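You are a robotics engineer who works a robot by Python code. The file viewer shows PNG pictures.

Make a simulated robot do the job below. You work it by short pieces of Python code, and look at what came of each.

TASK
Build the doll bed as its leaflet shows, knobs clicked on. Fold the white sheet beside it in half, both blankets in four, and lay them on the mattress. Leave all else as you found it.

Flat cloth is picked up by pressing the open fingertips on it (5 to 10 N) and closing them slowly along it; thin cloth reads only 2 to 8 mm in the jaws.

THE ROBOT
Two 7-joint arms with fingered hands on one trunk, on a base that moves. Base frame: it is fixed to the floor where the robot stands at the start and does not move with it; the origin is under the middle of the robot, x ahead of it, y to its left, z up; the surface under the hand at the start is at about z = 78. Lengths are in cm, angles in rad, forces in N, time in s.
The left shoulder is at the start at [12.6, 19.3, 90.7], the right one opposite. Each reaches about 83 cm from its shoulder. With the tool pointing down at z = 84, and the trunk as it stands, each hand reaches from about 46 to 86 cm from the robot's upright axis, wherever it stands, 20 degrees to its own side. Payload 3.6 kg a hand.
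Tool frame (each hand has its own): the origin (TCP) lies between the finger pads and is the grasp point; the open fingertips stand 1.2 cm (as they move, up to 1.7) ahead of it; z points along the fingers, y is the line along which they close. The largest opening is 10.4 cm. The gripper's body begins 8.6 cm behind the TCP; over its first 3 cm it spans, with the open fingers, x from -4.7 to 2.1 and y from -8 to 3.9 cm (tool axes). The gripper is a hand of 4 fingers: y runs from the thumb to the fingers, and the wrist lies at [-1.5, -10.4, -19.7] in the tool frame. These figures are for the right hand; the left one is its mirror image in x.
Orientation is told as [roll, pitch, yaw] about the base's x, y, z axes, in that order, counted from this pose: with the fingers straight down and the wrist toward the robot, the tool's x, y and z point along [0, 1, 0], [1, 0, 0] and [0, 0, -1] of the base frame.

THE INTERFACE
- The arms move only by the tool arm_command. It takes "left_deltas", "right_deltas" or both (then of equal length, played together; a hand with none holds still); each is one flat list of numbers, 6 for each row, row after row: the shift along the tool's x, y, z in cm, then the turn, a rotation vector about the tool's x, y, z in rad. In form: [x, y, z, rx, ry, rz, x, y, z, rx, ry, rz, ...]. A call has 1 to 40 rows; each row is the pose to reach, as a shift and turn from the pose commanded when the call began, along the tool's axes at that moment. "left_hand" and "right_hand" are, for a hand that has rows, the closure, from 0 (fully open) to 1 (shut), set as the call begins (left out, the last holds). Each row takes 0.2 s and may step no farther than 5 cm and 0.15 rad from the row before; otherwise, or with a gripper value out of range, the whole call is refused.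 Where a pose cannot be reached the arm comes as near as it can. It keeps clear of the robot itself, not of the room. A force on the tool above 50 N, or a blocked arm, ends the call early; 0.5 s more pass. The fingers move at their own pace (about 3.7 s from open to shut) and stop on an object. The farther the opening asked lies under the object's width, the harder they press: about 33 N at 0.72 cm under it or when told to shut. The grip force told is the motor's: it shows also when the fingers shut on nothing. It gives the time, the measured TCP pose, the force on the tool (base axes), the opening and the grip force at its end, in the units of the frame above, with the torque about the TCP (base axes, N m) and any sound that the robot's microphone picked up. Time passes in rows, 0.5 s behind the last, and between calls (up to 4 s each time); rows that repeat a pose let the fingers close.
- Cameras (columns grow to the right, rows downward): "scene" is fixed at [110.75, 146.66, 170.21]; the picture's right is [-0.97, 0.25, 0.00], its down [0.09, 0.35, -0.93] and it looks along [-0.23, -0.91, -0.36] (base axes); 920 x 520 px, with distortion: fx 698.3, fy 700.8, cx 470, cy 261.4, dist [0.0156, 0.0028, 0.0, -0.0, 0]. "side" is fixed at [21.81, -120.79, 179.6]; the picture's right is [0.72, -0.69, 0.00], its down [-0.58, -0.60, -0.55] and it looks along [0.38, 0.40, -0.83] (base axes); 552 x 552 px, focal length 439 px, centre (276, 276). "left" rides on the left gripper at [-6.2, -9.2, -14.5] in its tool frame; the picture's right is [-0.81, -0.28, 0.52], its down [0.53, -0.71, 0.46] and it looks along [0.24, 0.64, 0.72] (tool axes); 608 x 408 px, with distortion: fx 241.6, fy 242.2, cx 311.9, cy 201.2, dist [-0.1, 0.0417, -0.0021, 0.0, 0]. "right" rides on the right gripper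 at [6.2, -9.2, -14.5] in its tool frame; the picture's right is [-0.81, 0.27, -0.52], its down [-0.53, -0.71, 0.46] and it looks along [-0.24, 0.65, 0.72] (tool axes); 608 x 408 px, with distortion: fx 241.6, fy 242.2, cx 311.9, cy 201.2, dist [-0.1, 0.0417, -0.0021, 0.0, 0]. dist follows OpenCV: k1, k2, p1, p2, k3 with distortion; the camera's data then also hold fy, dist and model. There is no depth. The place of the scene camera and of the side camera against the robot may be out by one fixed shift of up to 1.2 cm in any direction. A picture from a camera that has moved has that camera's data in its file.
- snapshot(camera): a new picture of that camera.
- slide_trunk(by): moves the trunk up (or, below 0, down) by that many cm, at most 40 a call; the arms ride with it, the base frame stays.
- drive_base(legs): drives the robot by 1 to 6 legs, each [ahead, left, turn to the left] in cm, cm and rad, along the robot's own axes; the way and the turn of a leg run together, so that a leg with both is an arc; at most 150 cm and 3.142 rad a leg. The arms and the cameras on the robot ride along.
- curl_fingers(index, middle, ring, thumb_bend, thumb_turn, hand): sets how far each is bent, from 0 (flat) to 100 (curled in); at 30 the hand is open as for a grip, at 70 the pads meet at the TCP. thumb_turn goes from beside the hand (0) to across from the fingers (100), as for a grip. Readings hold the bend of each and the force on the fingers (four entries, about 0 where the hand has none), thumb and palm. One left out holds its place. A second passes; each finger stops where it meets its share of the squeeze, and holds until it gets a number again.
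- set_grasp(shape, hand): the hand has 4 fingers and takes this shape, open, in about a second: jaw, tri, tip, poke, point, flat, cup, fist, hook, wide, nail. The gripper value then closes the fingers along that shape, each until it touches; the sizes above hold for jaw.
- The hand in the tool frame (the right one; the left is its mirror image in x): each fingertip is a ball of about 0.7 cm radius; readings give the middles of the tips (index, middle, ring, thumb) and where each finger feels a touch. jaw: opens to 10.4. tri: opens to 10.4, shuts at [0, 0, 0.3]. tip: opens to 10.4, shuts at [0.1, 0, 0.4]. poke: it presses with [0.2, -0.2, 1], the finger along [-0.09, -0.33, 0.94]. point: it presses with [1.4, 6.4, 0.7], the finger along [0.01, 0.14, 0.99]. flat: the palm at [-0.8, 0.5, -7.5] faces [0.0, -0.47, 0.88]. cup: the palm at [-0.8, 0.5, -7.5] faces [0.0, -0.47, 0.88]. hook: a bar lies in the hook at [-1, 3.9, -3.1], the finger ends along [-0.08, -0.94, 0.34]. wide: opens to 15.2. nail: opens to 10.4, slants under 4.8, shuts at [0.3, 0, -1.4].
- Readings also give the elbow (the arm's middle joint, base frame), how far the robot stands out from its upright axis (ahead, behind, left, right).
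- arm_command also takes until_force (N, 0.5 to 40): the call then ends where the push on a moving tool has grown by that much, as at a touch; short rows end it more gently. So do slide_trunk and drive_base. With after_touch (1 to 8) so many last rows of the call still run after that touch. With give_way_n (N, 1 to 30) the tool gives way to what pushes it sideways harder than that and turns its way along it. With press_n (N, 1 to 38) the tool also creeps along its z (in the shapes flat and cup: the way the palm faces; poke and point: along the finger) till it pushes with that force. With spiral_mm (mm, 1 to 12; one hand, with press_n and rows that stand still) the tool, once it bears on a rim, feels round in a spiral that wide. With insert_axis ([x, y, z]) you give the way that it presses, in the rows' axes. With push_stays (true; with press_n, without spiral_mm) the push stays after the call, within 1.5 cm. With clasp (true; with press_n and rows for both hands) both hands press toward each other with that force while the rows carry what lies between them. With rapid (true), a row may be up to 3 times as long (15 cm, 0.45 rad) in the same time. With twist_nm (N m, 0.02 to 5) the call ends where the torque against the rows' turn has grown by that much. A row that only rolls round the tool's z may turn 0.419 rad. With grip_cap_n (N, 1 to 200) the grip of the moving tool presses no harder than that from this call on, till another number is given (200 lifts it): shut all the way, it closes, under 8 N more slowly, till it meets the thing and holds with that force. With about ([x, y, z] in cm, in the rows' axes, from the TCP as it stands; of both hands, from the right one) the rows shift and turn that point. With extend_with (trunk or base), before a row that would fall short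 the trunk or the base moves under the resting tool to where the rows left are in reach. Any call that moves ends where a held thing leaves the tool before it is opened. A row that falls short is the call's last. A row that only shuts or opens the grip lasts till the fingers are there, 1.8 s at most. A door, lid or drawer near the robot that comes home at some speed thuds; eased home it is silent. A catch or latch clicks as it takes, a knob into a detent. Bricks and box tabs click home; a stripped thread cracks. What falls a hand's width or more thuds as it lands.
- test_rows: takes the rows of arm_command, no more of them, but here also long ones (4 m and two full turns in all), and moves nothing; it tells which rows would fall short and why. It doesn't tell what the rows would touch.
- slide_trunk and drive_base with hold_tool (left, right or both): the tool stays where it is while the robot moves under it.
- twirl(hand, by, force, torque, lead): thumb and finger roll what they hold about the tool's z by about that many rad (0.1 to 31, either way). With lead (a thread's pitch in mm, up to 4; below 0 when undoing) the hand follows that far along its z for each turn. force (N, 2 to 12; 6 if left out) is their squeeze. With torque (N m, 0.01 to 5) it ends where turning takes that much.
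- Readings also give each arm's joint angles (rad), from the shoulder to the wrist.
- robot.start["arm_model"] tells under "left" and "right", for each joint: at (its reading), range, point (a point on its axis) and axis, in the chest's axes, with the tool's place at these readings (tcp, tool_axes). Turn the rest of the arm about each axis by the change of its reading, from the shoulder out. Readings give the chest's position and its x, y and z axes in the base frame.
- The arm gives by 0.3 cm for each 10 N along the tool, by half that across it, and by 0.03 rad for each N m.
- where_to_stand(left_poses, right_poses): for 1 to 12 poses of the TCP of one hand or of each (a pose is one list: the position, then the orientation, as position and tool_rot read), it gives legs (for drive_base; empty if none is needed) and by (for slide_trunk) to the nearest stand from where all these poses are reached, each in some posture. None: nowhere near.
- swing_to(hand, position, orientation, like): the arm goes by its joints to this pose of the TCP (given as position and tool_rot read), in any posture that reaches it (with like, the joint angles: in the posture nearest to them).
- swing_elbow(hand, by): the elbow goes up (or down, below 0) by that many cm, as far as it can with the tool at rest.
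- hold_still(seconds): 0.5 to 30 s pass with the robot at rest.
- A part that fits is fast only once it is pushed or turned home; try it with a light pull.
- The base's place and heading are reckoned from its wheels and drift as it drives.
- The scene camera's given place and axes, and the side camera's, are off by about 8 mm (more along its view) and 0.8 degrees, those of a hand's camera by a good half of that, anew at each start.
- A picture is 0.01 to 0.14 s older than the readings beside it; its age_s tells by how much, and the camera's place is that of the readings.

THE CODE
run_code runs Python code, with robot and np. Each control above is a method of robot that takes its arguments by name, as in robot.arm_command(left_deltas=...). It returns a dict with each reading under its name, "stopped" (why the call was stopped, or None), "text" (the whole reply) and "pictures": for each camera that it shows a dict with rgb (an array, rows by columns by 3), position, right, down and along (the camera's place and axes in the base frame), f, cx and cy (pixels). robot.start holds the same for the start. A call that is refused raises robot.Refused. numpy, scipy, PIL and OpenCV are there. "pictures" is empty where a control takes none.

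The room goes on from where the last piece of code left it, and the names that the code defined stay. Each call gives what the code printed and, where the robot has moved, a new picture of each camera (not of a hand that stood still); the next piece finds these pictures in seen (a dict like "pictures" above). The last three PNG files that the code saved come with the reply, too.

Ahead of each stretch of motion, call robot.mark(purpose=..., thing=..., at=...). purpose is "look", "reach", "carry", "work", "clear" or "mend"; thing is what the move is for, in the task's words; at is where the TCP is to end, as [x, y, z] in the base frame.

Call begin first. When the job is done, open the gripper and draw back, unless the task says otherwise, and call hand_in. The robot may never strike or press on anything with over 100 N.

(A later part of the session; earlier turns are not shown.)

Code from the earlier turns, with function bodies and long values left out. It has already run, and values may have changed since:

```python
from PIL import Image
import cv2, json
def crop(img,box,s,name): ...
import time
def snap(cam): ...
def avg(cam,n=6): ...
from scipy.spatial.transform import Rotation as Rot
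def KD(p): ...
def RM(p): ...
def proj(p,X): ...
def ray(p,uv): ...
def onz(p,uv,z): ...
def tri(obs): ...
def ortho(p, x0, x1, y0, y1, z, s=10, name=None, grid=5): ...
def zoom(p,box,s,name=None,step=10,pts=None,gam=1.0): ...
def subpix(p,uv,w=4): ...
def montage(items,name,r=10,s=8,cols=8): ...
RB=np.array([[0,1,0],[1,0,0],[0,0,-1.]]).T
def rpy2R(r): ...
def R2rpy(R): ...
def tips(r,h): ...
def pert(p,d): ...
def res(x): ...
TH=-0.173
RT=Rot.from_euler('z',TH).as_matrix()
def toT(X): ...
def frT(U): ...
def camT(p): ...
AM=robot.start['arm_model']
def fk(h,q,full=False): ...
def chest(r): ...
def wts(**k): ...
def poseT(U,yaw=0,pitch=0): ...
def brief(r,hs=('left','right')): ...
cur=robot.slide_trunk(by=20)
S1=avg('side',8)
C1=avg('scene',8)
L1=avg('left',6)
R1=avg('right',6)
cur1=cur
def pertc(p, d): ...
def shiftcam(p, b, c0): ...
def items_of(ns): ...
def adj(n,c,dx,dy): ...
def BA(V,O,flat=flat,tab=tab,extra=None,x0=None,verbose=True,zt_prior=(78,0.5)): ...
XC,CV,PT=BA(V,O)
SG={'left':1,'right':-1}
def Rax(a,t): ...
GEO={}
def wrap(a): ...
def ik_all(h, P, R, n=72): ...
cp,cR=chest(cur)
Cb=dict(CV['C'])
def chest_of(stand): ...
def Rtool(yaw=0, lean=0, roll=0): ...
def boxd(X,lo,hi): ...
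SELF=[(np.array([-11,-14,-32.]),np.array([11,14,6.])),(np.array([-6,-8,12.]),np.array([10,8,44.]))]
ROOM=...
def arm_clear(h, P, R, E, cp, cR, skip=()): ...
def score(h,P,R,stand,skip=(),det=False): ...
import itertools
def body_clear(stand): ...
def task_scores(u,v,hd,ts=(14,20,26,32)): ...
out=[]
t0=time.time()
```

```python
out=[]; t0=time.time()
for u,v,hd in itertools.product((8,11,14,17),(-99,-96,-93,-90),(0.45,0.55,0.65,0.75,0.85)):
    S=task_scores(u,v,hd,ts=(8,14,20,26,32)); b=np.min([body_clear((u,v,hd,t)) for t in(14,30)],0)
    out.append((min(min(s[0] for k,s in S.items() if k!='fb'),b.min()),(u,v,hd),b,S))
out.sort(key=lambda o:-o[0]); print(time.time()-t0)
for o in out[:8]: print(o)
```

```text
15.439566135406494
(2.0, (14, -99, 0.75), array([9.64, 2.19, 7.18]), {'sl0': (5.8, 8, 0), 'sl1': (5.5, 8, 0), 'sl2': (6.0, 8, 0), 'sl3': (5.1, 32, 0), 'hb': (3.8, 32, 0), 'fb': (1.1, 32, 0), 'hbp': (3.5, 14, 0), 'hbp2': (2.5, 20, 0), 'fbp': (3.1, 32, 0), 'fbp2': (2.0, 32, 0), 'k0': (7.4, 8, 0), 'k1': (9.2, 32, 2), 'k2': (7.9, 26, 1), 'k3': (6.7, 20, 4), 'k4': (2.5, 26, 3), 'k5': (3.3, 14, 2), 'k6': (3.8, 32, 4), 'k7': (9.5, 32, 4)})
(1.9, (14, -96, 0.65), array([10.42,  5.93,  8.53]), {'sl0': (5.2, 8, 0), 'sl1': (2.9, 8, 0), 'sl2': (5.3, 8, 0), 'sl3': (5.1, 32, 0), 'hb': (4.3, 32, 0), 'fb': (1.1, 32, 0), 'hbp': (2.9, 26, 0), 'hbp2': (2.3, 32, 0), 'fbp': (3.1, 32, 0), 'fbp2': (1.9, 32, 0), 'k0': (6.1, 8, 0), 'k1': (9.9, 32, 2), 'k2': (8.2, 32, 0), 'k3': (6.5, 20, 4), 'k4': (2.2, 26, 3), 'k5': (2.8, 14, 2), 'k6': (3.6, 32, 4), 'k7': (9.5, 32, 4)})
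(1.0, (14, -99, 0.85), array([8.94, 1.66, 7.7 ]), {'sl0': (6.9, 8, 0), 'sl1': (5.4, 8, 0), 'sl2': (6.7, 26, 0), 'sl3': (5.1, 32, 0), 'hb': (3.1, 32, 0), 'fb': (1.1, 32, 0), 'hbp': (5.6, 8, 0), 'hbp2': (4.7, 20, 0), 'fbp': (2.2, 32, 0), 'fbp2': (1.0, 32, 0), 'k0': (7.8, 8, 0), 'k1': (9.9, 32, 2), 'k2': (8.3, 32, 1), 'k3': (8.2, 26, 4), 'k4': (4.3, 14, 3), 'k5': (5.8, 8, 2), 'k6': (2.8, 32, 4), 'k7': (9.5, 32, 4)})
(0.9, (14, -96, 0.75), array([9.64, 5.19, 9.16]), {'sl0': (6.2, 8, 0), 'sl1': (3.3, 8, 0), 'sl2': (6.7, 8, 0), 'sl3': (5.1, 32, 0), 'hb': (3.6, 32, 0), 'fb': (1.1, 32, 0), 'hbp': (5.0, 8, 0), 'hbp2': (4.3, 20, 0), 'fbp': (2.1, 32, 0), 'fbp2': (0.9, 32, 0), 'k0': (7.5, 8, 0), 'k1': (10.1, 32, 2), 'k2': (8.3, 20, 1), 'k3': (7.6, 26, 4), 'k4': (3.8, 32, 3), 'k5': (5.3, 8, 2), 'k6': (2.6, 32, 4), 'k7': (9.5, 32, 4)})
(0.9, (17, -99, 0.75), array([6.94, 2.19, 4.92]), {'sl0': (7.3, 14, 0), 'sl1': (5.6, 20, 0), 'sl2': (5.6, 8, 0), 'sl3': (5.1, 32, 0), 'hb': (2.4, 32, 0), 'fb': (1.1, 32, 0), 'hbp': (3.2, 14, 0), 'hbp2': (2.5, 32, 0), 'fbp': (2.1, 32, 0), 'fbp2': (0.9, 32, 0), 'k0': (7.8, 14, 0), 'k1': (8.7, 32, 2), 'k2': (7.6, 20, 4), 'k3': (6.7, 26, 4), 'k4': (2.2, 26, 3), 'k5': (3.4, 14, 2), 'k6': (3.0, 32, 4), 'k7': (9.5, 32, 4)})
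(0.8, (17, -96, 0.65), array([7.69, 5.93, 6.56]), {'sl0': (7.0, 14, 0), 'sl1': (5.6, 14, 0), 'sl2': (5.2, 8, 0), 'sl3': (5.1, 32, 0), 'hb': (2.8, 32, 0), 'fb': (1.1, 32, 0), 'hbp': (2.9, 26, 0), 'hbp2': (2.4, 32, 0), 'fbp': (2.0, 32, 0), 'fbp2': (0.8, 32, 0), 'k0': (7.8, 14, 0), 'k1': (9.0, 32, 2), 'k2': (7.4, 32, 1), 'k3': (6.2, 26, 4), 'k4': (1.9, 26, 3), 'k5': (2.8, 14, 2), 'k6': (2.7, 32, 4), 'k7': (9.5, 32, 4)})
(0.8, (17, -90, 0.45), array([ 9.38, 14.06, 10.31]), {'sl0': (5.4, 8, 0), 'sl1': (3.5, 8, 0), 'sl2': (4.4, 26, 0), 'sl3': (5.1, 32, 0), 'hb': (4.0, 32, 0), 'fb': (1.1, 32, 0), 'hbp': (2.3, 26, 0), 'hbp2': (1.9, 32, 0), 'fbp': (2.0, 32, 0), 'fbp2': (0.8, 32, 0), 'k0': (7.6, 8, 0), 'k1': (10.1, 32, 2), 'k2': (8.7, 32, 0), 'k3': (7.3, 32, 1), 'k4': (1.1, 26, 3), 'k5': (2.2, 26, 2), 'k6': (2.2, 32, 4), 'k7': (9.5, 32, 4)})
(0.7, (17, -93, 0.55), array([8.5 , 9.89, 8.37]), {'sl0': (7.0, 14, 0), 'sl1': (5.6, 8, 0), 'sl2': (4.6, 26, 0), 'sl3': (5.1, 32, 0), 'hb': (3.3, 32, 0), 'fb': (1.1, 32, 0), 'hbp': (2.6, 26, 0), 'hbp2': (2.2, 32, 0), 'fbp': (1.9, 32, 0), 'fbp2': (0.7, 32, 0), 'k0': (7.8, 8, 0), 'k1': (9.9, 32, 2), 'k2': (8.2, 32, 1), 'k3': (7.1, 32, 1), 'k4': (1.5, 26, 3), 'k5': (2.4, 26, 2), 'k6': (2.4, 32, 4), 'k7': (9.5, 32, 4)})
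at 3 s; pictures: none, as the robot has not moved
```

```python
def posts(h,P,R,stand,skip=(),n=24):
    cp,cR=chest_of(stand); P=np.array(P,float)
    Q,E=ik_all(h,cR.T@(P-cp),cR.T@R,n)
    if len(Q)==0: print('  none'); return
    room,slf=arm_clear(h,P,R,E,cp,cR,skip)
    for q,e,a,b in zip(Q,E,room,slf):
        if min(a,b)>-1: print('  ',q,cp+cR@e,'%.1f %.1f'%(a,b))
sd=(17,-95,0.62,20)
print(chest_of(sd)[0]+chest_of(sd)[1]@GEO['right']['S'],chest_of(sd)[0]+chest_of(sd)[1]@GEO['left']['S'])
for p,y in(([91,-94.1,78.7],90),([90,-110.9,78.7],90),([88,-100,98],90),([47,-49.5,83.5],90),([47,-75,83.5],90),([55,-80,98],90),([67.5,-102,89.5],0),([48,-43.4,106],90),([48,-80.8,97],90)):
    print(p,y); posts('right',p,Rtool(np.radians(y)),sd)
```

```text
.21 -114.1   104.13] 6.7 14.2
   [ 2.25  0.21  1.51  1.01 -1.08 -2.   -2.02] [ 64.32 -96.47 114.82] 16.3 7.6
   [ 2.38  0.22  1.72  1.01 -1.33 -1.88 -2.07] [ 63.91 -96.92 117.86] 16.3 7.9
   [ 2.5   0.25  1.92  1.01 -1.56 -1.75 -2.09] [ 63.47 -98.16 120.68] 16.3 8.5
   [ 2.61  0.3   2.12  1.01 -1.78 -1.62 -2.08] [  63.01 -100.08  123.08] 16.3 9.5
   [ 2.71  0.37  2.32  1.01 -2.01 -1.49 -2.04] [  62.59 -102.57  124.89] 16.3 10.5
   [ 2.8   0.47  2.52  1.01 -2.25 -1.38 -1.97] [  62.22 -105.45  126.  ] 16.3 11.6
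   [ 2.66  1.13 -2.21  1.01  2.44 -1.31 -1.23] [  62.13 -119.84  117.27] 6.7 16.1
   [ 2.38  1.17 -1.72  1.01  2.19 -1.41 -1.14] [  62.48 -120.2   114.2 ] 6.3 16.4
   [ 2.07  1.16 -1.21  1.01  1.96 -1.52 -1.07] [  62.89 -119.74  111.15] 6.8 16.3
   [ 1.84  1.09 -0.76  1.01  1.73 -1.65 -1.04] [  63.33 -118.51  108.34] 8.0 15.8
   [ 1.7   0.99 -0.41  1.01 -1.64  1.78  2.11] [  63.79 -116.59  105.94] 9.2 15.1
   [ 1.65  0.88 -0.14  1.01 -1.87  1.91  2.09] [  64.21 -114.1   104.13] 6.7 14.2
   [2.25 0.21 1.51 1.01 2.06 2.   1.12] [ 64.32 -96.47 114.82] 16.3 7.6
   [2.38 0.22 1.72 1.01 1.82 1.88 1.07] [ 63.91 -96.92 117.86] 16.3 7.9
   [2.5  0.25 1.92 1.01 1.59 1.75 1.05] [ 63.47 -98.16 120.68] 16.3 8.5
   [2.61 0.3  2.12 1.01 1.36 1.62 1.06] [  63.01 -100.08  123.08] 16.3 9.5
   [2.71 0.37 2.32 1.01 1.13 1.49 1.1 ] [  62.59 -102.57  124.89] 16.3 10.5
   [2.8  0.47 2.52 1.01 0.9  1.38 1.17] [  62.22 -105.45  126.  ] 16.3 11.6
   [ 2.66  1.13 -2.21  1.01 -0.7   1.31  1.91] [  62.13 -119.84  117.27] 6.7 16.1
   [ 2.38  1.17 -1.72  1.01 -0.95  1.41  2.  ] [  62.48 -120.2   114.2 ] 6.3 16.4
   [ 2.07  1.16 -1.21  1.01 -1.18  1.52  2.07] [  62.89 -119.74  111.15] 6.8 16.3
   [ 1.84  1.09 -0.76  1.01 -1.41  1.65  2.1 ] [  63.33 -118.51  108.34] 8.0 15.8
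   [-0.22  2.46 -0.22  1.01 -2.76 -1.23 -1.75] [  61.74 -111.59  125.84] 14.9 13.5
   [-0.31  2.1   0.55  1.01  2.7  -1.24 -1.34] [  61.87 -118.71  120.15] 7.8 15.7
   [-0.48  2.01  0.93  1.01  2.44 -1.31 -1.23] [  62.13 -119.84  117.27] 6.7 16.1
   [-0.76  1.97  1.42  1.01  2.19 -1.41 -1.14] [  62.48 -120.2   114.2 ] 6.3 16.4
   [-1.07  1.98  1.93  1.01  1.96 -1.52 -1.07] [  62.89 -119.74  111.15] 6.8 16.3
   [-0.22  2.46 -0.22  1.01  0.38  1.23  1.39] [  61.74 -111.59  125.84] 14.9 13.5
   [-0.2   2.34 -0.    1.01  0.11  1.19  1.53] [  61.67 -114.43  124.58] 12.1 14.3
   [-0.23  2.22  0.25  1.01 -0.17  1.2   1.67] [  61.71 -116.86  122.64] 9.6 15.1
   [-0.31  2.1   0.55  1.01 -0.44  1.24  1.8 ] [  61.87 -118.71  120.15] 7.8 15.7
   [-0.48  2.01  0.93  1.01 -0.7   1.31  1.91] [  62.13 -119.84  117.27] 6.7 16.1
   [-0.76  1.97  1.42  1.01 -0.95  1.41  2.  ] [  62.48 -120.2   114.2 ] 6.3 16.4
   [-1.07  1.98  1.93  1.01 -1.18  1.52  2.07] [  62.89 -119.74  111.15] 6.8 16.3
[47, -49.5, 83.5] 90
   [ 2.56 -0.24 -2.39  1.46  1.6  -0.25  0.88] [ 52.2  -82.17 121.4 ] 6.7 0.9
   [ 2.43 -0.12 -2.21  1.46  1.44 -0.43  0.86] [ 55.39 -83.64 118.37] 6.7 2.8
   [ 2.29 -0.04 -2.02  1.46  1.31 -0.61  0.78] [ 57.66 -84.96 114.56] 6.7 3.0
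   [ 2.13  0.02 -1.82  1.46  1.19 -0.78  0.7 ] [ 58.87 -86.05 110.22] 6.7 3.4
   [ 1.96  0.04 -1.61  1.46  1.07 -0.94  0.59] [ 58.94 -86.84 105.66] 6.7 4.0
   [ 1.8   0.03 -1.41  1.46  0.94 -1.09  0.48] [ 57.85 -87.27 101.17] 5.3 4.6
   [ 1.64 -0.01 -1.2   1.46  0.8  -1.23  0.35] [ 55.68 -87.31  97.08] 2.2 4.7
   [ 1.49 -0.09 -1.01  1.46  0.65 -1.35  0.21] [ 52.59 -86.96  93.65] 0.7 4.3
   [ 1.35 -0.19 -0.82  1.46  0.48 -1.45  0.06] [ 48.77 -86.25  91.12] 1.5 3.5
   [ 1.24 -0.31 -0.65  1.46  0.31 -1.51 -0.11] [ 44.5  -85.21  89.67] -0.3 2.5
   [ 2.56 -0.24 -2.39  1.46 -1.54  0.25 -2.26] [ 52.2  -82.17 121.4 ] 6.7 0.9
   [ 2.43 -0.12 -2.21  1.46 -1.7   0.43 -2.29] [ 55.39 -83.64 118.37] 6.7 2.8
   [ 2.29 -0.04 -2.02  1.46 -1.83  0.61 -2.36] [ 57.66 -84.96 114.56] 6.7 3.0
   [ 2.13  0.02 -1.82  1.46 -1.95  0.78 -2.45] [ 58.87 -86.05 110.22] 6.7 3.4
   [ 1.96  0.04 -1.61  1.46 -2.08  0.94 -2.55] [ 58.94 -86.84 105.66] 6.7 4.0
   [ 1.8   0.03 -1.41  1.46 -2.2   1.09 -2.66] [ 57.85 -87.27 101.17] 5.3 4.6
   [ 1.64 -0.01 -1.2   1.46 -2.34  1.23 -2.79] [ 55.68 -87.31  97.08] 2.2 4.7
   [ 1.49 -0.09 -1.01  1.46 -2.5   1.35 -2.93] [ 52.59 -86.96  93.65] 0.7 4.3
[47, -75, 83.5] 90
   [ 2.71  0.38 -2.52  2.45  0.33 -0.58  1.81] [ 61.81 -98.99 125.08] 5.1 7.6
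   [ 2.53  0.56 -2.33  2.45  0.57 -0.69  1.43] [  64.61 -102.84  119.84] 5.1 8.3
   [ 2.29  0.7  -2.08  2.45  0.72 -0.85  1.14] [  65.94 -106.05  113.69] 5.1 8.7
   [ 1.99  0.78 -1.76  2.45  0.79 -1.02  0.91] [  65.72 -108.41  107.02] 5.1 9.1
   [ 1.65  0.79 -1.41  2.45  0.81 -1.2   0.71] [  63.95 -109.76  100.31] 2.8 9.2
   [ 1.35  0.71 -1.09  2.45  0.79 -1.38  0.53] [  60.76 -110.     94.  ] 0.4 9.2
   [ 1.1   0.57 -0.83  2.45  0.74 -1.56  0.34] [  56.36 -109.12   88.53] 4.4 9.2
   [ 0.92  0.4  -0.64  2.45  0.66 -1.72  0.15] [  51.07 -107.18   84.26] 0.9 7.5
   [ 2.71  0.38 -2.52  2.45 -2.81  0.58 -1.33] [ 61.81 -98.99 125.08] 5.1 7.6
   [ 2.53  0.56 -2.33  2.45 -2.57  0.69 -1.71] [  64.61 -102.84  119.84] 5.1 8.3
   [ 2.29  0.7  -2.08  2.45 -2.43  0.85 -2.  ] [  65.94 -106.05  113.69] 5.1 8.7
   [ 1.99  0.78 -1.76  2.45 -2.36  1.02 -2.23] [  65.72 -108.41  107.02] 5.1 9.1
   [ 1.65  0.79 -1.41  2.45 -2.33  1.2  -2.43] [  63.95 -109.76  100.31] 2.8 9.2
   [ 1.35  0.71 -1.09  2.45 -2.35  1.38 -2.61] [  60.76 -110.     94.  ] 0.4 9.2
   [ 1.1   0.57 -0.83  2.45 -2.4   1.56 -2.8 ] [  56.36 -109.12   88.53] 4.4 9.2
   [ 0.92  0.4  -0.64  2.45 -2.48  1.72 -2.99] [  51.07 -107.18   84.26] 0.9 7.5
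   [-0.85  2.44  1.07  2.45  0.72 -0.85  1.14] [  65.94 -106.05  113.69] 5.1 8.7
   [-0.85  2.44  1.07  2.45 -2.43  0.85 -2.  ] [  65.94 -106.05  113.69] 5.1 8.7
[55, -80, 98] 90
   [ 2.86  1.05 -2.11  2.39  1.66 -0.79  0.37] [  61.29 -118.72  121.69] 7.8 8.0
   [ 2.38  1.11 -1.57  2.39  1.58 -1.04  0.39] [  63.19 -118.48  114.99] 8.0 8.0
   [ 1.89  1.05 -1.03  2.39  1.5  -1.29  0.38] [  64.03 -116.76  108.29] 9.7 8.0
   [ 1.59  0.89 -0.65  2.39  1.43 -1.53  0.35] [  63.76 -113.68  102.04] 4.7 8.0
   [ 1.42  0.69 -0.42  2.39  1.35 -1.78  0.31] [  62.4  -109.44   96.68] 0.4 8.0
   [ 2.86  1.05 -2.11  2.39 -1.48  0.79 -2.77] [  61.29 -118.72  121.69] 7.8 8.0
   [ 2.38  1.11 -1.57  2.39 -1.56  1.04 -2.75] [  63.19 -118.48  114.99] 8.0 8.0
   [ 1.89  1.05 -1.03  2.39 -1.64  1.29 -2.76] [  64.03 -116.76  108.29] 9.7 8.0
   [ 1.59  0.89 -0.65  2.39 -1.71  1.53 -2.79] [  63.76 -113.68  102.04] 4.7 8.0
   [ 1.42  0.69 -0.42  2.39 -1.79  1.78 -2.83] [  62.4  -109.44   96.68] 0.4 8.0
   [ 0.2   2.45  0.42  2.39  2.06 -0.3   0.1 ] [  54.89 -114.8   133.29] 11.7 8.0
   [ 0.03  2.25  0.65  2.39  1.79 -0.54  0.31] [  58.46 -117.47  127.93] 9.0 8.0
   [-0.28  2.09  1.03  2.39  1.66 -0.79  0.37] [  61.29 -118.72  121.69] 7.8 8.0
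   [-0.76  2.03  1.57  2.39  1.58 -1.04  0.39] [  63.19 -118.48  114.99] 8.0 8.0
   [ 0.03  2.25  0.65  2.39 -1.35  0.54 -2.83] [  58.46 -117.47  127.93] 9.0 8.0
   [-0.28  2.09  1.03  2.39 -1.48  0.79 -2.77] [  61.29 -118.72  121.69] 7.8 8.0
   [-0.76  2.03  1.57  2.39 -1.56  1.04 -2.75] [  63.19 -118.48  114.99] 8.0 8.0
[67.5, -102, 89.5] 0
  none
[48, -43.4, 106] 90
   [ 2.61 -0.22 -1.84  0.94  2.06 -0.93  0.17] [ 51.07 -82.71 124.09] 20.0 0.3
   [ 2.5  -0.2  -1.63  0.94  1.8  -1.05  0.22] [ 52.35 -82.36 121.56] 20.0 1.0
   [ 2.38 -0.2  -1.41  0.94  1.56 -1.17  0.24] [ 52.95 -81.76 118.84] 20.0 1.6
   [ 2.27 -0.23 -1.2   0.94  1.34 -1.29  0.22] [ 52.83 -80.95 116.11] 19.5 1.8
   [ 2.16 -0.29 -0.99  0.94  1.11 -1.41  0.18] [ 52.01 -80.   113.55] 17.1 1.3
   [ 2.07 -0.36 -0.79  0.94  0.89 -1.51  0.11] [ 50.53 -78.95 111.34] 15.3 0.8
   [ 2.61 -0.22 -1.84  0.94 -1.08  0.93 -2.97] [ 51.07 -82.71 124.09] 20.0 0.3
   [ 2.5  -0.2  -1.63  0.94 -1.34  1.05 -2.92] [ 52.35 -82.36 121.56] 20.0 1.0
   [ 2.38 -0.2  -1.41  0.94 -1.58  1.17 -2.9 ] [ 52.95 -81.76 118.84] 20.0 1.6
   [ 2.27 -0.23 -1.2   0.94 -1.8   1.29 -2.92] [ 52.83 -80.95 116.11] 19.5 1.8
   [ 2.16 -0.29 -0.99  0.94 -2.03  1.41 -2.96] [ 52.01 -80.   113.55] 17.1 1.3
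[48, -80.8, 97] 90
  none
at 3 s; pictures: none, as the robot has not moved
```

```python
def wdist(h,P,R,stand):
    cp,cR=chest_of(stand); return np.linalg.norm(np.array(P)+R@GEO[h]['wt']-cp-cR@GEO[h]['S'])
R90=Rtool(np.pi/2)
far=[([93.2,-94.1,78.7],R90),([90.8,-99.3,78.7],R90),([93.5,-106,78.7],R90),([91.2,-110.9,78.7],R90),([103,-101.5,79.5],Rtool(0.3))]
near=[([48,-50,83.5],R90),([48,-75,88],R90),([48,-43.4,106],R90),([48,-80.8,97],R90),([67.5,-102,92],Rtool(0)),([74,-102,86],Rtool(0)),([38,-43.4,97],Rtool(1.8)),([57.8,-43.4,97],Rtool(1.3)),([38,-80.8,93],Rtool(0))]
for sd in [(17,-95,0.62),(19,-96,0.65),(18,-97,0.7),(20,-93,0.5),(20,-97,0.6)]:
    print(sd,[np.round(body_clear(sd+(t,)),1) for t in(12,30)])
    for t in(10,16,22): print('  far',t,np.array([wdist('right',p,R,sd+(t,)) for p,R in far]))
    for t in(22,28,34): print('  near',t,np.array([wdist('right',p,R,sd+(t,)) for p,R in near]))
```

```text
(17, -95, 0.62) [array([12.3,  7. ,  7.9]), array([ 7.9, 12.5,  7.2])]
  far 10 [58.16 55.99 59.63 58.58 56.9 ]
  far 16 [59.85 57.62 61.13 60.   58.5 ]
  far 22 [62.25 59.99 63.33 62.12 60.83]
  near 22 [49.38 26.44 56.14 21.8  23.04 30.36 53.79 57.12 24.97]
  near 28 [52.41 29.98 56.52 23.46 25.78 33.91 55.02 58.64 26.48]
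  near 34 [56.07 34.42 57.66 26.67 29.73 38.26 56.99 60.85 29.4 ]
(19, -96, 0.65) [array([10.9,  5.8,  7. ]), array([ 5.9, 11.5,  5.4])]
  far 10 [55.88 53.68 57.32 56.28 54.61]
  far 16 [57.57 55.32 58.81 57.68 56.21]
  far 22 [60.   57.71 61.01 59.81 58.57]
  near 22 [49.16 25.56 56.   20.6  20.8  28.17 53.99 56.7  26.14]
  near 28 [52.18 29.12 56.36 22.22 23.65 31.84 55.2  58.21 27.53]
  near 34 [55.82 33.6  57.49 25.47 27.78 36.34 57.14 60.41 30.3 ]
(18, -97, 0.7) [array([11.3,  4.3,  6.9]), array([ 6.4, 10.4,  5.5])]
  far 10 [56.45 54.25 57.88 56.83 55.18]
  far 16 [58.1  55.83 59.31 58.17 56.73]
  far 22 [60.47 58.17 61.46 60.23 59.03]
  near 22 [49.39 25.9  56.22 20.98 21.3  28.64 54.15 56.97 26.08]
  near 28 [52.46 29.47 56.65 22.63 24.08 32.24 55.43 58.53 27.59]
  near 34 [56.15 33.95 57.83 25.88 28.14 36.68 57.45 60.78 30.45]
(20, -93, 0.5) [array([11.1, 10.3,  7.5]), array([ 6.3, 14.9,  6.4])]
  far 10 [56.46 54.27 57.91 56.88 55.19]
  far 16 [58.25 56.02 59.53 58.42 56.9 ]
  far 22 [60.78 58.53 61.88 60.7  59.36]
  near 22 [48.91 25.58 55.73 20.75 21.54 28.9  53.58 56.53 25.4 ]
  near 28 [51.79 29.06 55.92 22.33 24.43 32.62 54.6  57.9  26.6 ]
  near 34 [55.32 33.48 56.89 25.54 28.56 37.14 56.38 59.97 29.24]
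(20, -97, 0.6) [array([10.6,  5.2,  5.1]), array([ 5.5, 10.6,  3.7])]
  far 10 [55.41 53.03 56.44 55.24 54.09]
  far 16 [57.18 54.74 58.02 56.74 55.76]
  far 22 [59.68 57.22 60.33 58.97 58.2 ]
  near 22 [50.81 26.94 57.67 21.79 20.76 28.04 55.8  58.3  28.04]
  near 28 [53.71 30.35 57.99 23.36 23.7  31.8  56.93 59.74 29.31]
  near 34 [57.23 34.68 59.05 26.51 27.9  36.37 58.77 61.86 31.89]
at 3 s; pictures: none, as the robot has not moved
```

```python
sd=(20,-96.5,0.6,20)
print('right hover'); posts('right',[82,-103,104],Rtool(np.pi/2),sd,n=16)
print('right pick'); posts('right',[91,-99.3,79],Rtool(np.pi/2),sd[:3]+(15,),n=16)
for p,y in(([32,-36,104],-0.5),([32,-36,104],0.2)):
    print('left',p,y); posts('left',p,Rtool(y),sd,n=16)
```

```text
right hover
   [ 1.47  1.02 -0.03  1.49  1.57 -1.98 -0.68] [  64.65 -121.48  103.28] 5.0 15.7
   [ 2.71  0.01  1.84  1.49 -1.71 -1.84 -2.31] [ 61.15 -95.42 127.34] 13.5 7.4
   [ 2.94  0.11  2.12  1.49 -1.98 -1.57 -2.24] [  59.22 -100.18  132.22] 13.5 9.3
   [ 1.62  1.27 -0.47  1.49  1.84 -1.71 -0.72] [  62.72 -126.24  108.16] 0.3 17.4
   [ 1.47  1.02 -0.03  1.49 -1.57  1.98  2.46] [  64.65 -121.48  103.28] 5.0 15.7
   [2.71 0.01 1.84 1.49 1.43 1.84 0.83] [ 61.15 -95.42 127.34] 13.5 7.4
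   [2.94 0.11 2.12 1.49 1.16 1.57 0.9 ] [  59.22 -100.18  132.22] 13.5 9.3
   [ 1.62  1.27 -0.47  1.49 -1.3   1.71  2.42] [  62.72 -126.24  108.16] 0.3 17.4
   [ 0.35  2.18 -0.04  1.49  2.82 -1.11 -1.27] [  57.43 -125.4   127.62] 1.1 15.7
   [ 0.29  2.43 -0.29  1.49  0.1   1.08  1.57] [  56.73 -120.22  132.41] 6.3 14.0
   [ 0.35  2.18 -0.04  1.49 -0.32  1.11  1.87] [  57.43 -125.4   127.62] 1.1 15.7
right pick
   [ 1.36  0.84 -0.15  1.07  1.34 -1.62 -1.14] [  65.11 -116.69   92.43] -0.6 13.9
   [ 1.91  0.14  1.4   1.07 -0.67 -1.94 -2.02] [ 66.85 -96.34  98.32] 0.3 7.0
   [ 2.1   0.13  1.72  1.07 -1.05 -1.79 -2.16] [ 67.53 -95.83 103.24] 5.2 6.6
   [ 2.29  0.19  2.03  1.07 -1.39 -1.59 -2.24] [ 68.09 -97.25 107.98] 9.4 7.2
   [ 2.45  0.3   2.34  1.07 -1.72 -1.39 -2.24] [  68.46 -100.39  111.84] 9.5 8.6
   [ 2.25  1.13 -1.97  1.07  2.41 -1.05 -1.33] [  66.72 -120.74  105.95] 5.8 16.0
   [ 1.8   1.14 -1.21  1.07  2.02 -1.22 -1.19] [  66.04 -121.25  101.04] 5.2 16.1
   [ 1.48  1.02 -0.59  1.07  1.67 -1.42 -1.13] [  65.48 -119.83   96.29] 2.9 15.2
   [ 1.36  0.84 -0.15  1.07 -1.8   1.62  2.  ] [  65.11 -116.69   92.43] -0.6 13.9
   [1.91 0.14 1.4  1.07 2.47 1.94 1.12] [ 66.85 -96.34  98.32] 0.3 7.0
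   [2.1  0.13 1.72 1.07 2.1  1.79 0.98] [ 67.53 -95.83 103.24] 5.2 6.6
   [2.29 0.19 2.03 1.07 1.75 1.59 0.9 ] [ 68.09 -97.25 107.98] 9.4 7.2
   [2.45 0.3  2.34 1.07 1.42 1.39 0.9 ] [  68.46 -100.39  111.84] 9.5 8.6
   [ 2.25  1.13 -1.97  1.07 -0.73  1.05  1.81] [  66.72 -120.74  105.95] 5.8 16.0
   [ 1.8   1.14 -1.21  1.07 -1.12  1.22  1.95] [  66.04 -121.25  101.04] 5.2 16.1
   [ 1.48  1.02 -0.59  1.07 -1.47  1.42  2.01] [  65.48 -119.83   96.29] 2.9 15.2
   [-0.49  2.51 -0.21  1.07 -2.48 -1.03 -2.02] [  68.41 -109.73  114.76] 9.5 12.3
   [-0.89  2.01  1.17  1.07  2.41 -1.05 -1.33] [  66.72 -120.74  105.95] 5.8 16.0
   [-0.49  2.51 -0.21  1.07  0.66  1.03  1.12] [  68.41 -109.73  114.76] 9.5 12.3
   [-0.48  2.31  0.13  1.07  0.21  0.94  1.34] [  68.   -114.5   113.38] 9.5 13.9
   [-0.58  2.13  0.56  1.07 -0.28  0.95  1.6 ] [  67.4  -118.37  110.28] 8.1 15.2
   [-0.89  2.01  1.17  1.07 -0.73  1.05  1.81] [  66.72 -120.74  105.95] 5.8 16.0
left [32, -36, 104] -0.5
   [ 1.62  1.38 -0.52  1.45  1.98 -1.75 -0.91] [  4.87 -46.72 109.64] 20.1 18.0
   [ 2.89  0.16  2.01  1.45 -2.01 -1.72 -2.42] [ 30.36 -56.87 130.98] 20.1 9.6
   [ 2.65  0.09  1.73  1.45 -1.74 -1.98 -2.51] [ 34.93 -56.23 125.83] 20.1 7.8
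   [ 1.62  1.38 -0.52  1.45 -1.16  1.75  2.23] [  4.87 -46.72 109.64] 20.1 18.0
   [2.89 0.16 2.01 1.45 1.13 1.72 0.72] [ 30.36 -56.87 130.98] 20.1 9.6
   [2.65 0.09 1.73 1.45 1.4  1.98 0.64] [ 34.93 -56.23 125.83] 20.1 7.8
   [ 0.1   1.73  0.71  1.45  2.26 -1.52 -1.05] [  2.59 -48.08 116.02] 20.1 18.1
   [ 0.45  1.96  0.07  1.45  2.57 -1.34 -1.26] [  2.95 -49.97 122.66] 20.1 17.1
   [ 0.1   1.73  0.71  1.45 -0.88  1.52  2.09] [  2.59 -48.08 116.02] 20.1 18.1
   [ 0.45  1.96  0.07  1.45 -0.57  1.34  1.88] [  2.95 -49.97 122.66] 20.1 17.1
   [ 0.42  2.21 -0.21  1.45 -0.21  1.24  1.62] [  5.88 -52.08 128.56] 20.1 15.5
   [ 0.3   2.45 -0.43  1.45  0.17  1.23  1.34] [ 10.95 -54.1  132.8 ] 20.1 13.9
left [32, -36, 104] 0.2
   [ 1.12  1.07  0.35  1.8   1.37 -1.92 -0.2 ] [  8.19 -47.54 100.45] 19.7 16.4
   [ 0.83  1.35  0.37  1.8   1.6  -1.61 -0.17] [  1.88 -48.42 106.  ] 19.7 18.2
   [ 2.79 -0.06  1.78  1.8  -1.62 -1.59 -2.06] [ 35.83 -61.01 129.75] 19.7 6.4
   [ 2.5  -0.08  1.5   1.8  -1.38 -1.91 -2.04] [ 39.55 -59.18 122.39] 19.7 5.4
   [ 1.12  1.07  0.35  1.8  -1.77  1.92  2.95] [  8.19 -47.54 100.45] 19.7 16.4
   [ 0.83  1.35  0.37  1.8  -1.54  1.61  2.97] [  1.88 -48.42 106.  ] 19.7 18.2
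   [ 2.79 -0.06  1.78  1.8   1.52  1.59  1.08] [ 35.83 -61.01 129.75] 19.7 6.4
   [ 2.5  -0.08  1.5   1.8   1.76  1.91  1.1 ] [ 39.55 -59.18 122.39] 19.7 5.4
   [ 1.67  1.67 -0.74  1.8   1.84 -1.29 -0.22] [ -1.84 -50.25 113.36] 19.7 18.5
   [ 1.    1.93 -0.33  1.8   2.13 -1.   -0.36] [ -2.42 -52.76 121.4 ] 19.7 17.5
   [ 0.78  2.21 -0.4   1.8   2.55 -0.77 -0.64] [  0.25 -55.57 128.91] 19.7 15.3
   [ 1.67  1.67 -0.74  1.8  -1.3   1.29  2.92] [ -1.84 -50.25 113.36] 19.7 18.5
   [ 1.    1.93 -0.33  1.8  -1.01  1.    2.78] [ -2.42 -52.76 121.4 ] 19.7 17.5
   [ 0.78  2.21 -0.4   1.8  -0.6   0.77  2.5 ] [  0.25 -55.57 128.91] 19.7 15.3
   [ 0.59  2.48 -0.52  1.8  -0.02  0.67  2.04] [  5.75 -58.25 134.73] 19.7 13.2
at 3 s; pictures: none, as the robot has not moved
```

```python
CAMT={}
for h,c,p in(('left','L',L1),('right','R',R1)):
    R=rpy2R(cur1[h+'_tool_rot']); P=np.array(cur1[h+'_position'])
    CAMT[h]=(R.T@(p['position']-P),RM(p)@R); print(CAMT[h])
def simcam(h,P,R):
    q={k:v for k,v in (L1 if h=='left' else R1).items()}
    q['position']=np.array(P)+R@CAMT[h][0]; q['right'],q['down'],q['along']=CAMT[h][1]@R.T; return q
def simview(h,P,R,src=None,z=80):
    # what the hand camera would see: side picture warped over plane z, hand overlaid faintly
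    q=simcam(h,P,R); src=src or CV['S']
    g=np.stack(np.meshgrid(np.arange(0,608,2),np.arange(0,408,2)),-1).reshape(-1,2)
    d=ray(q,g); t=(z-q['position'][2])/d[:,2]; X=q['position']+d*t[:,None]
    uv=proj(src,X).astype(np.float32); uv[t<0]=-9
    im=cv2.remap(src['rgb'],uv[:,0].reshape(204,304),uv[:,1].reshape(204,304),cv2.INTER_LINEAR)
    m=np.zeros((204,304),np.uint8)
    poly=np.array([(608,162),(560,175),(528,190),(440,160),(385,140),(365,152),(317,190),(340,210),(360,203),(325,255),(316,285),(285,305),(273,335),(290,342),(330,303),(400,258),(430,305),(465,328),(485,375),(510,408),(608,408)])
    if h=='left': poly=np.c_[624-poly[:,0],poly[:,1]]; poly[poly[:,0]<=16,0]=0
    cv2.fillPoly(m,[(poly//2).astype(np.int32)],1); im[m>0]=im[m>0]//4+60
    return im
sd=(20,-95.5,0.57,20)
ims=[]
for p,y,ln in(([34,-36,100],-0.6,0),([34,-36,100],-1.0,0),([30,-42,100],-0.5,0),([40,-30,100],-1.2,0),([28,-45,98],-0.2,0),([28,-40,95],-0.6,0.3)):
    ims.append(simview('left',p,Rtool(y,ln),z=84)); print(p,y,score('left',p,Rtool(y,ln),sd,det=True))
for p in([84,-96,100],[88,-99,92],[91,-99.3,86]): ims.append(simview('right',p,R90,z=79))
Image.fromarray(np.vstack([np.hstack(ims[i:i+3]) for i in(0,3,6)])).resize((1368,918)).save('a.png')
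def twist(s0,s1):
    th=s1[2]-s0[2]; d=Rax([0,0,1],-s0[2]-th/2)[:2,:2]@(np.array(s1[:2])-s0[:2]); 
    return [*(d/np.sinc(th/2/np.pi)),th]
def along_arc(s0,tw,f):
    th=tw[2]*f; d=Rax([0,0,1],s0[2]+th/2)[:2,:2]@np.array(tw[:2])*f*np.sinc(th/2/np.pi); return (s0[0]+d[0],s0[1]+d[1],s0[2]+th)
def standof(r):
    b=r['robot x, y, heading']; U=toT([b[0],b[1],0]); return (U[0],U[1],b[2]-TH,r['chest position'][2]-92.04)
s0=standof(cur); tw=twist(s0,sd); print(s0,tw)
def moved(P,R,sa,sb):
    Ra=Rax([0,0,1],sb[2]-sa[2]); return Ra@(np.array(P)-[sa[0],sa[1],0])+[sb[0],sb[1],0],Ra@R
for f in np.linspace(0,1,11):
    s=along_arc(s0,tw,f); print(np.round(s,2),moved([84,-96,100],R90,sd,s)[0],moved([34,-36,100],R90,sd,s)[0],np.round(body_clear(s+(20,)),1))
```

```text
(array([ -6.24,  -9.15, -14.42]), array([[-0.81, -0.27,  0.52],
       [ 0.53, -0.71,  0.46],
       [ 0.24,  0.65,  0.72]]))
(array([  6.25,  -9.12, -14.46]), array([[-0.81,  0.28, -0.52],
       [-0.53, -0.71,  0.46],
       [-0.24,  0.64,  0.73]]))
[34, -36, 100] -0.6 (np.float64(9.677782592839145), array([ 0.4 ,  1.92,  0.05,  1.5 , -0.59,  1.29,  1.8 ]), (np.float64(16.06527497255557), np.float64(17.324641476389278), array([  4.43, -47.85, 121.21])))
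[34, -36, 100] -1.0 (np.float64(7.383112656802746), array([ 0.09,  2.06,  0.2 ,  1.31, -0.42,  1.51,  1.36]), (np.float64(16.05907992075437), np.float64(16.36277214403018), array([  9.52, -46.94, 123.24])))
[30, -42, 100] -0.5 (np.float64(9.78882399240132), array([ 1.36,  1.85, -0.69,  1.86, -0.81,  1.27,  2.11]), (np.float64(15.75948298113643), np.float64(18.064654667031853), array([ -2.86, -51.03, 117.33])))
[40, -30, 100] -1.2 (np.float64(1.1599932471893482), array([-0.57,  2.45,  0.21,  0.45,  0.03,  1.93,  0.92]), (np.float64(19.377123581333784), np.float64(12.216634927230306), array([ 25.62, -46.07, 118.85])))
[28, -45, 98] -0.2 (np.float64(5.7405663103616185), array([-0.19,  1.18,  1.23,  2.13,  1.87, -1.52, -0.47]), (np.float64(15.457817822028456), np.float64(17.716938163694238), array([ -4.5 , -52.77, 103.58])))
[28, -40, 95] -0.6 (np.float64(10.126842777584717), array([ 2.27,  1.89, -1.65,  1.79, -0.76,  1.26,  1.7 ]), (np.float64(15.099629756595085), np.float64(18.07638900598762), array([ -5.97, -53.  , 109.77])))
(np.float64(0.09008926790000049), np.float64(-0.16698480113244424), 0.174, 19.97999999999999) [np.float64(-16.209169211871608), np.float64(-96.6797616152778), 0.39599999999999996]
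[ 0.09 -0.17  0.17] [ 58.94 -25.32 100.  ] [ 35.96  49.33 100.  ] [ 22.4 108.2  98.2]
[ 0.36 -9.97  0.21] [ 60.17 -32.76 100.  ] [ 34.24  40.91 100.  ] [21.9 97.8 89.1]
[  1.02 -19.75   0.25] [ 61.68 -40.16 100.  ] [ 32.86  32.43 100.  ] [21.1 87.4 79.9]
[  2.07 -29.49   0.29] [ 63.49 -47.49 100.  ] [ 31.81  23.91 100.  ] [20.1 77.  70.6]
[  3.5  -39.19   0.33] [ 65.58 -54.74 100.  ] [ 31.11  15.34 100.  ] [18.9 66.8 61.4]
[  5.31 -48.82   0.37] [ 67.96 -61.9  100.  ] [ 30.74   6.76 100.  ] [17.5 56.6 52.1]
[  7.5  -58.38   0.41] [ 70.62 -68.96 100.  ] [ 30.71  -1.83 100.  ] [15.9 46.5 42.8]
[ 10.07 -67.84   0.45] [ 73.56 -75.92 100.  ] [ 31.03 -10.41 100.  ] [14.4 36.6 33.5]
[ 13.02 -77.19   0.49] [ 76.78 -82.75 100.  ] [ 31.68 -18.98 100.  ] [13.  26.8 24.2]
[ 16.33 -86.41   0.53] [ 80.26 -89.45 100.  ] [ 32.67 -27.51 100.  ] [11.3 17.1 14.9]
[ 20.   -95.5    0.57] [ 84. -96. 100.] [ 34. -36. 100.] [8.3 7.6 5.8]
at 3 s; pictures: a.png
```

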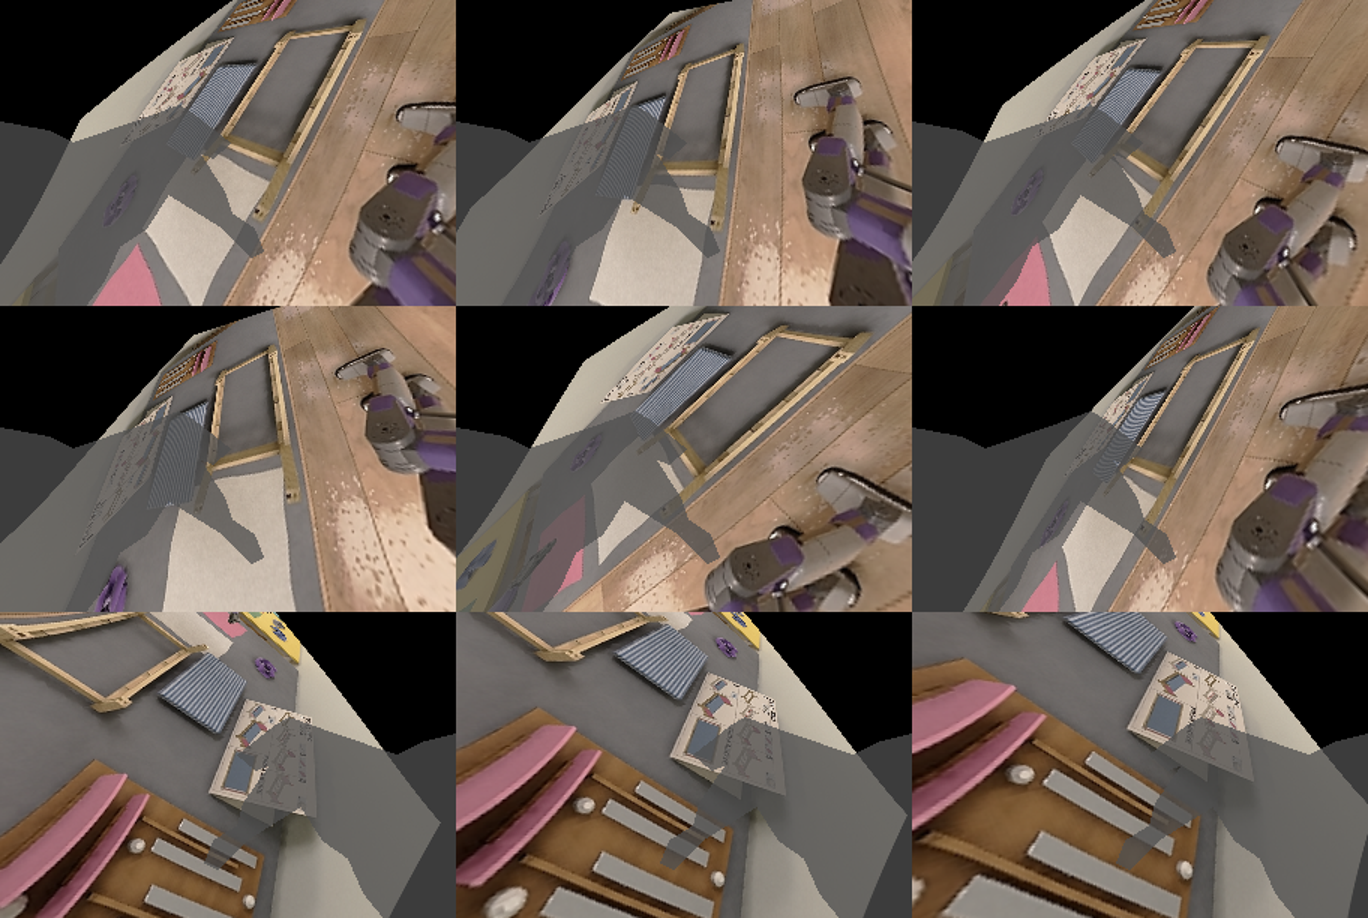

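```python
def fkT(h,q,stand):
    cp,cR=chest_of(stand); P,R,pts,_=fk(h,q,True); return cp+cR@P,cR@R,cp+cR@pts[3]
def nearest_q(h,P,R,stand,like):
    cp,cR=chest_of(stand); Q,E=ik_all(h,cR.T@(np.array(P)-cp),cR.T@R,180)
    i=np.argmin(((Q-like)**2).sum(1)); return Q[i]
print('right'); posts('right',[84,-95,106],R90,sd,n=24)
qR=nearest_q('right',[84,-95,106],R90,sd,[1.9,1.2,-1.0,1.4,2.0,-1.5,-0.8]); print(qR,fkT('right',qR,sd)[2])
q0=np.array(cur['right_joint angles'])
for f in np.linspace(0,1,9):
    P,R,E=fkT('right',q0+(qR-q0)*f,s0); print(P,R[:,2],E)
print('left'); posts('left',[30,-33,104],Rtool(-0.6),sd,n=16)
qL=nearest_q('left',[30,-33,104],Rtool(-0.6),sd,cur['left_joint angles']); print(qL)
```

```text
right
   [ 2.55 -0.13  1.69  1.34 -1.44 -1.96 -2.07] [ 60.62 -90.83 123.53] 18.9 5.2
   [ 2.71 -0.1   1.92  1.34 -1.64 -1.79 -2.08] [ 59.56 -92.7  127.23] 18.9 5.6
   [ 2.85 -0.03  2.14  1.34 -1.84 -1.62 -2.05] [ 58.72 -95.49 130.35] 18.9 6.7
   [ 2.95  1.06 -2.31  1.34  2.42 -1.24 -0.91] [  62.31 -122.39  122.1 ] 4.1 15.8
   [ 2.64  1.14 -1.83  1.34  2.19 -1.37 -0.79] [  63.57 -122.7   118.02] 3.8 16.1
   [ 2.27  1.14 -1.28  1.34  1.98 -1.51 -0.71] [  64.76 -121.89  114.  ] 4.6 16.0
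   [ 1.97  1.06 -0.8   1.34  1.78 -1.67 -0.66] [  65.81 -120.03  110.3 ] 6.5 15.4
   [ 1.81  0.93 -0.45  1.34  1.58 -1.84 -0.64] [  66.66 -117.23  107.18] 9.3 14.4
   [ 2.55 -0.13  1.69  1.34  1.7   1.96  1.07] [ 60.62 -90.83 123.53] 18.9 5.2
   [ 2.71 -0.1   1.92  1.34  1.5   1.79  1.06] [ 59.56 -92.7  127.23] 18.9 5.6
   [ 2.85 -0.03  2.14  1.34  1.31  1.62  1.09] [ 58.72 -95.49 130.35] 18.9 6.7
   [ 2.95  1.06 -2.31  1.34 -0.72  1.24  2.23] [  62.31 -122.39  122.1 ] 4.1 15.8
   [ 2.64  1.14 -1.83  1.34 -0.95  1.37  2.35] [  63.57 -122.7   118.02] 3.8 16.1
   [ 2.27  1.14 -1.28  1.34 -1.17  1.51  2.44] [  64.76 -121.89  114.  ] 4.6 16.0
   [ 1.97  1.06 -0.8   1.34 -1.36  1.67  2.49] [  65.81 -120.03  110.3 ] 6.5 15.4
   [ 1.81  0.93 -0.45  1.34 -1.56  1.84  2.5 ] [  66.66 -117.23  107.18] 9.3 14.4
   [-0.02  2.2   0.47  1.34  2.68 -1.14 -1.06] [  61.08 -120.99  125.95] 5.5 15.2
   [-0.19  2.08  0.83  1.34  2.42 -1.24 -0.91] [  62.31 -122.39  122.1 ] 4.1 15.8
   [-0.5   2.    1.31  1.34  2.19 -1.37 -0.79] [  63.57 -122.7   118.02] 3.8 16.1
   [-0.87  2.01  1.86  1.34  1.98 -1.51 -0.71] [  64.76 -121.89  114.  ] 4.6 16.0
   [ 0.08  2.51 -0.02  1.34  0.1   1.08  1.72] [  59.03 -115.36  131.94] 11.1 13.3
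   [ 0.06  2.35  0.2   1.34 -0.19  1.09  1.91] [  59.96 -118.59  129.3 ] 7.9 14.3
   [-0.02  2.2   0.47  1.34 -0.47  1.14  2.08] [  61.08 -120.99  125.95] 5.5 15.2
   [-0.19  2.08  0.83  1.34 -0.72  1.24  2.23] [  62.31 -122.39  122.1 ] 4.1 15.8
   [-0.5   2.    1.31  1.34 -0.95  1.37  2.35] [  63.57 -122.7   118.02] 3.8 16.1
   [-0.87  2.01  1.86  1.34 -1.17  1.51  2.44] [  64.76 -121.89  114.  ] 4.6 16.0
[ 2.08  1.09 -0.98  1.34  1.86 -1.61 -0.67] [  65.42 -120.89  111.73]
[ 44.12 -39.6  120.95] [-0. -0. -1.] [  6.31 -37.1  135.09]
[ 50.79 -40.51 125.61] [ 0.49  0.16 -0.86] [  5.93 -41.68 130.46]
[ 55.43 -45.78 130.58] [ 0.82  0.15 -0.55] [  6.93 -45.2  125.42]
[ 58.65 -53.44 130.85] [ 0.93 -0.04 -0.37] [  9.31 -47.53 120.5 ]
[ 61.91 -58.41 124.8 ] [ 0.86 -0.2  -0.48] [ 12.91 -48.61 116.2 ]
[ 65.2  -56.35 115.48] [ 0.66 -0.18 -0.73] [ 17.44 -48.42 112.94]
[ 66.69 -47.23 107.79] [ 0.39 -0.04 -0.92] [ 22.49 -47.03 111.02]
[ 64.65 -35.03 104.68] [ 0.13  0.03 -0.99] [ 27.58 -44.55 110.61]
[ 59.34 -24.4  105.98] [-0. -0. -1.] [ 32.21 -41.11 111.7 ]
left
   [ 1.45  1.27 -0.14  1.32  1.82 -2.01 -1.04] [  8.23 -44.95 107.06] 22.0 17.5
   [ 2.12  1.46 -1.12  1.32  2.09 -1.78 -1.14] [  4.77 -45.87 112.18] 22.0 18.2
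   [ 2.79  0.26  1.88  1.32 -1.97 -1.88 -2.53] [ 30.71 -53.17 128.35] 22.0 10.1
   [ 1.45  1.27 -0.14  1.32 -1.32  2.01  2.1 ] [  8.23 -44.95 107.06] 22.0 17.5
   [ 2.12  1.46 -1.12  1.32 -1.05  1.78  2.  ] [  4.77 -45.87 112.18] 22.0 18.2
   [2.79 0.26 1.88 1.32 1.17 1.88 0.61] [ 30.71 -53.17 128.35] 22.0 10.1
   [-1.02  1.68  2.02  1.32  2.09 -1.78 -1.14] [  4.77 -45.87 112.18] 22.0 18.2
   [ 0.37  1.79  0.32  1.32  2.38 -1.58 -1.29] [  3.56 -47.27 118.15] 22.0 17.9
   [ 0.46  2.02 -0.08  1.32  2.7  -1.44 -1.5 ] [  4.76 -48.95 124.05] 22.0 16.7
   [-1.02  1.68  2.02  1.32 -1.05  1.78  2.  ] [  4.77 -45.87 112.18] 22.0 18.2
   [ 0.37  1.79  0.32  1.32 -0.76  1.58  1.85] [  3.56 -47.27 118.15] 22.0 17.9
   [ 0.46  2.02 -0.08  1.32 -0.44  1.44  1.65] [  4.76 -48.95 124.05] 22.0 16.7
   [ 0.37  2.25 -0.32  1.32 -0.1   1.37  1.4 ] [  8.21 -50.64 128.98] 22.0 15.3
   [ 0.23  2.46 -0.55  1.32  0.25  1.39  1.15] [ 13.36 -52.09 132.2 ] 22.0 14.0
[ 2.26  1.47 -1.28  1.32  2.11 -1.76 -1.15]
at 3 s; pictures: none, as the robot has not moved
```

```python
def swing(h,P,R,like=None):
    k=dict(hand=h,position=[float(x) for x in frT(P)],orientation=[float(x) for x in R2rpy(RT@R)])
    if like is not None: k['like']=[float(x) for x in like]
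    return robot.swing_to(**k)
robot.mark(purpose='reach',thing='first slat on the tray',at=list(frT([84,-95,106])))
P,R=moved([30,-33,104],Rtool(-0.6),sd,s0)
cur=swing('left',P,R,[2.1,1.46,-1.1,1.32,2.09,-1.78,-1.14]); brief(cur)
P,R=moved([84,-95,106],R90,sd,s0)
cur=swing('right',P,R,qR); brief(cur)
```

```text
t 6.2 stopped None | base [0.06, -0.18, 0.001] chest [6.34, -0.0, 112.05] bow 0.560 trav [-34.2, 19.4] out [48.0, 28.0, 65.0, 53.0]
 left T [ 33.38  53.67 103.97] rpyT [-0.  0. -1.] F [-0.2, -0.3, 0.2] w 10.38 g 0.0 q [ 2.01  1.46 -0.99  1.32  2.08 -1.79 -1.13] elbT [  5.28  51.68 111.8 ]
 right T [ 43.98 -39.47 120.99] rpyT [0.   0.   0.17] F [0.0, 0.5, -0.1] w 10.38 g 0.1 q [ 1.    2.56 -0.43  1.65 -0.48  1.08  2.79] elbT [  6.16 -36.99 135.1 ]
t 10.5 stopped None | base [0.06, -0.18, 0.001] chest [6.34, -0.0, 111.96] bow 0.561 trav [-34.2, 19.4] out [61.0, 28.0, 65.0, 55.0]
 left T [ 33.4   53.64 103.99] rpyT [-0.  0. -1.] F [-0.1, 0.2, 0.3] w 10.38 g 0.0 q [ 2.01  1.46 -0.99  1.32  2.08 -1.79 -1.12] elbT [  5.28  51.68 111.8 ]
 right T [ 59.33 -24.34 106.05] rpyT [-0.    0.    1.18] F [-0.1, 0.2, 0.2] w 10.38 g 0.0 q [ 2.04  1.08 -0.91  1.34  1.82 -1.64 -0.67] elbT [ 32.48 -40.62 111.2 ]
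at 10 s; pictures: scene, right, left, side
```

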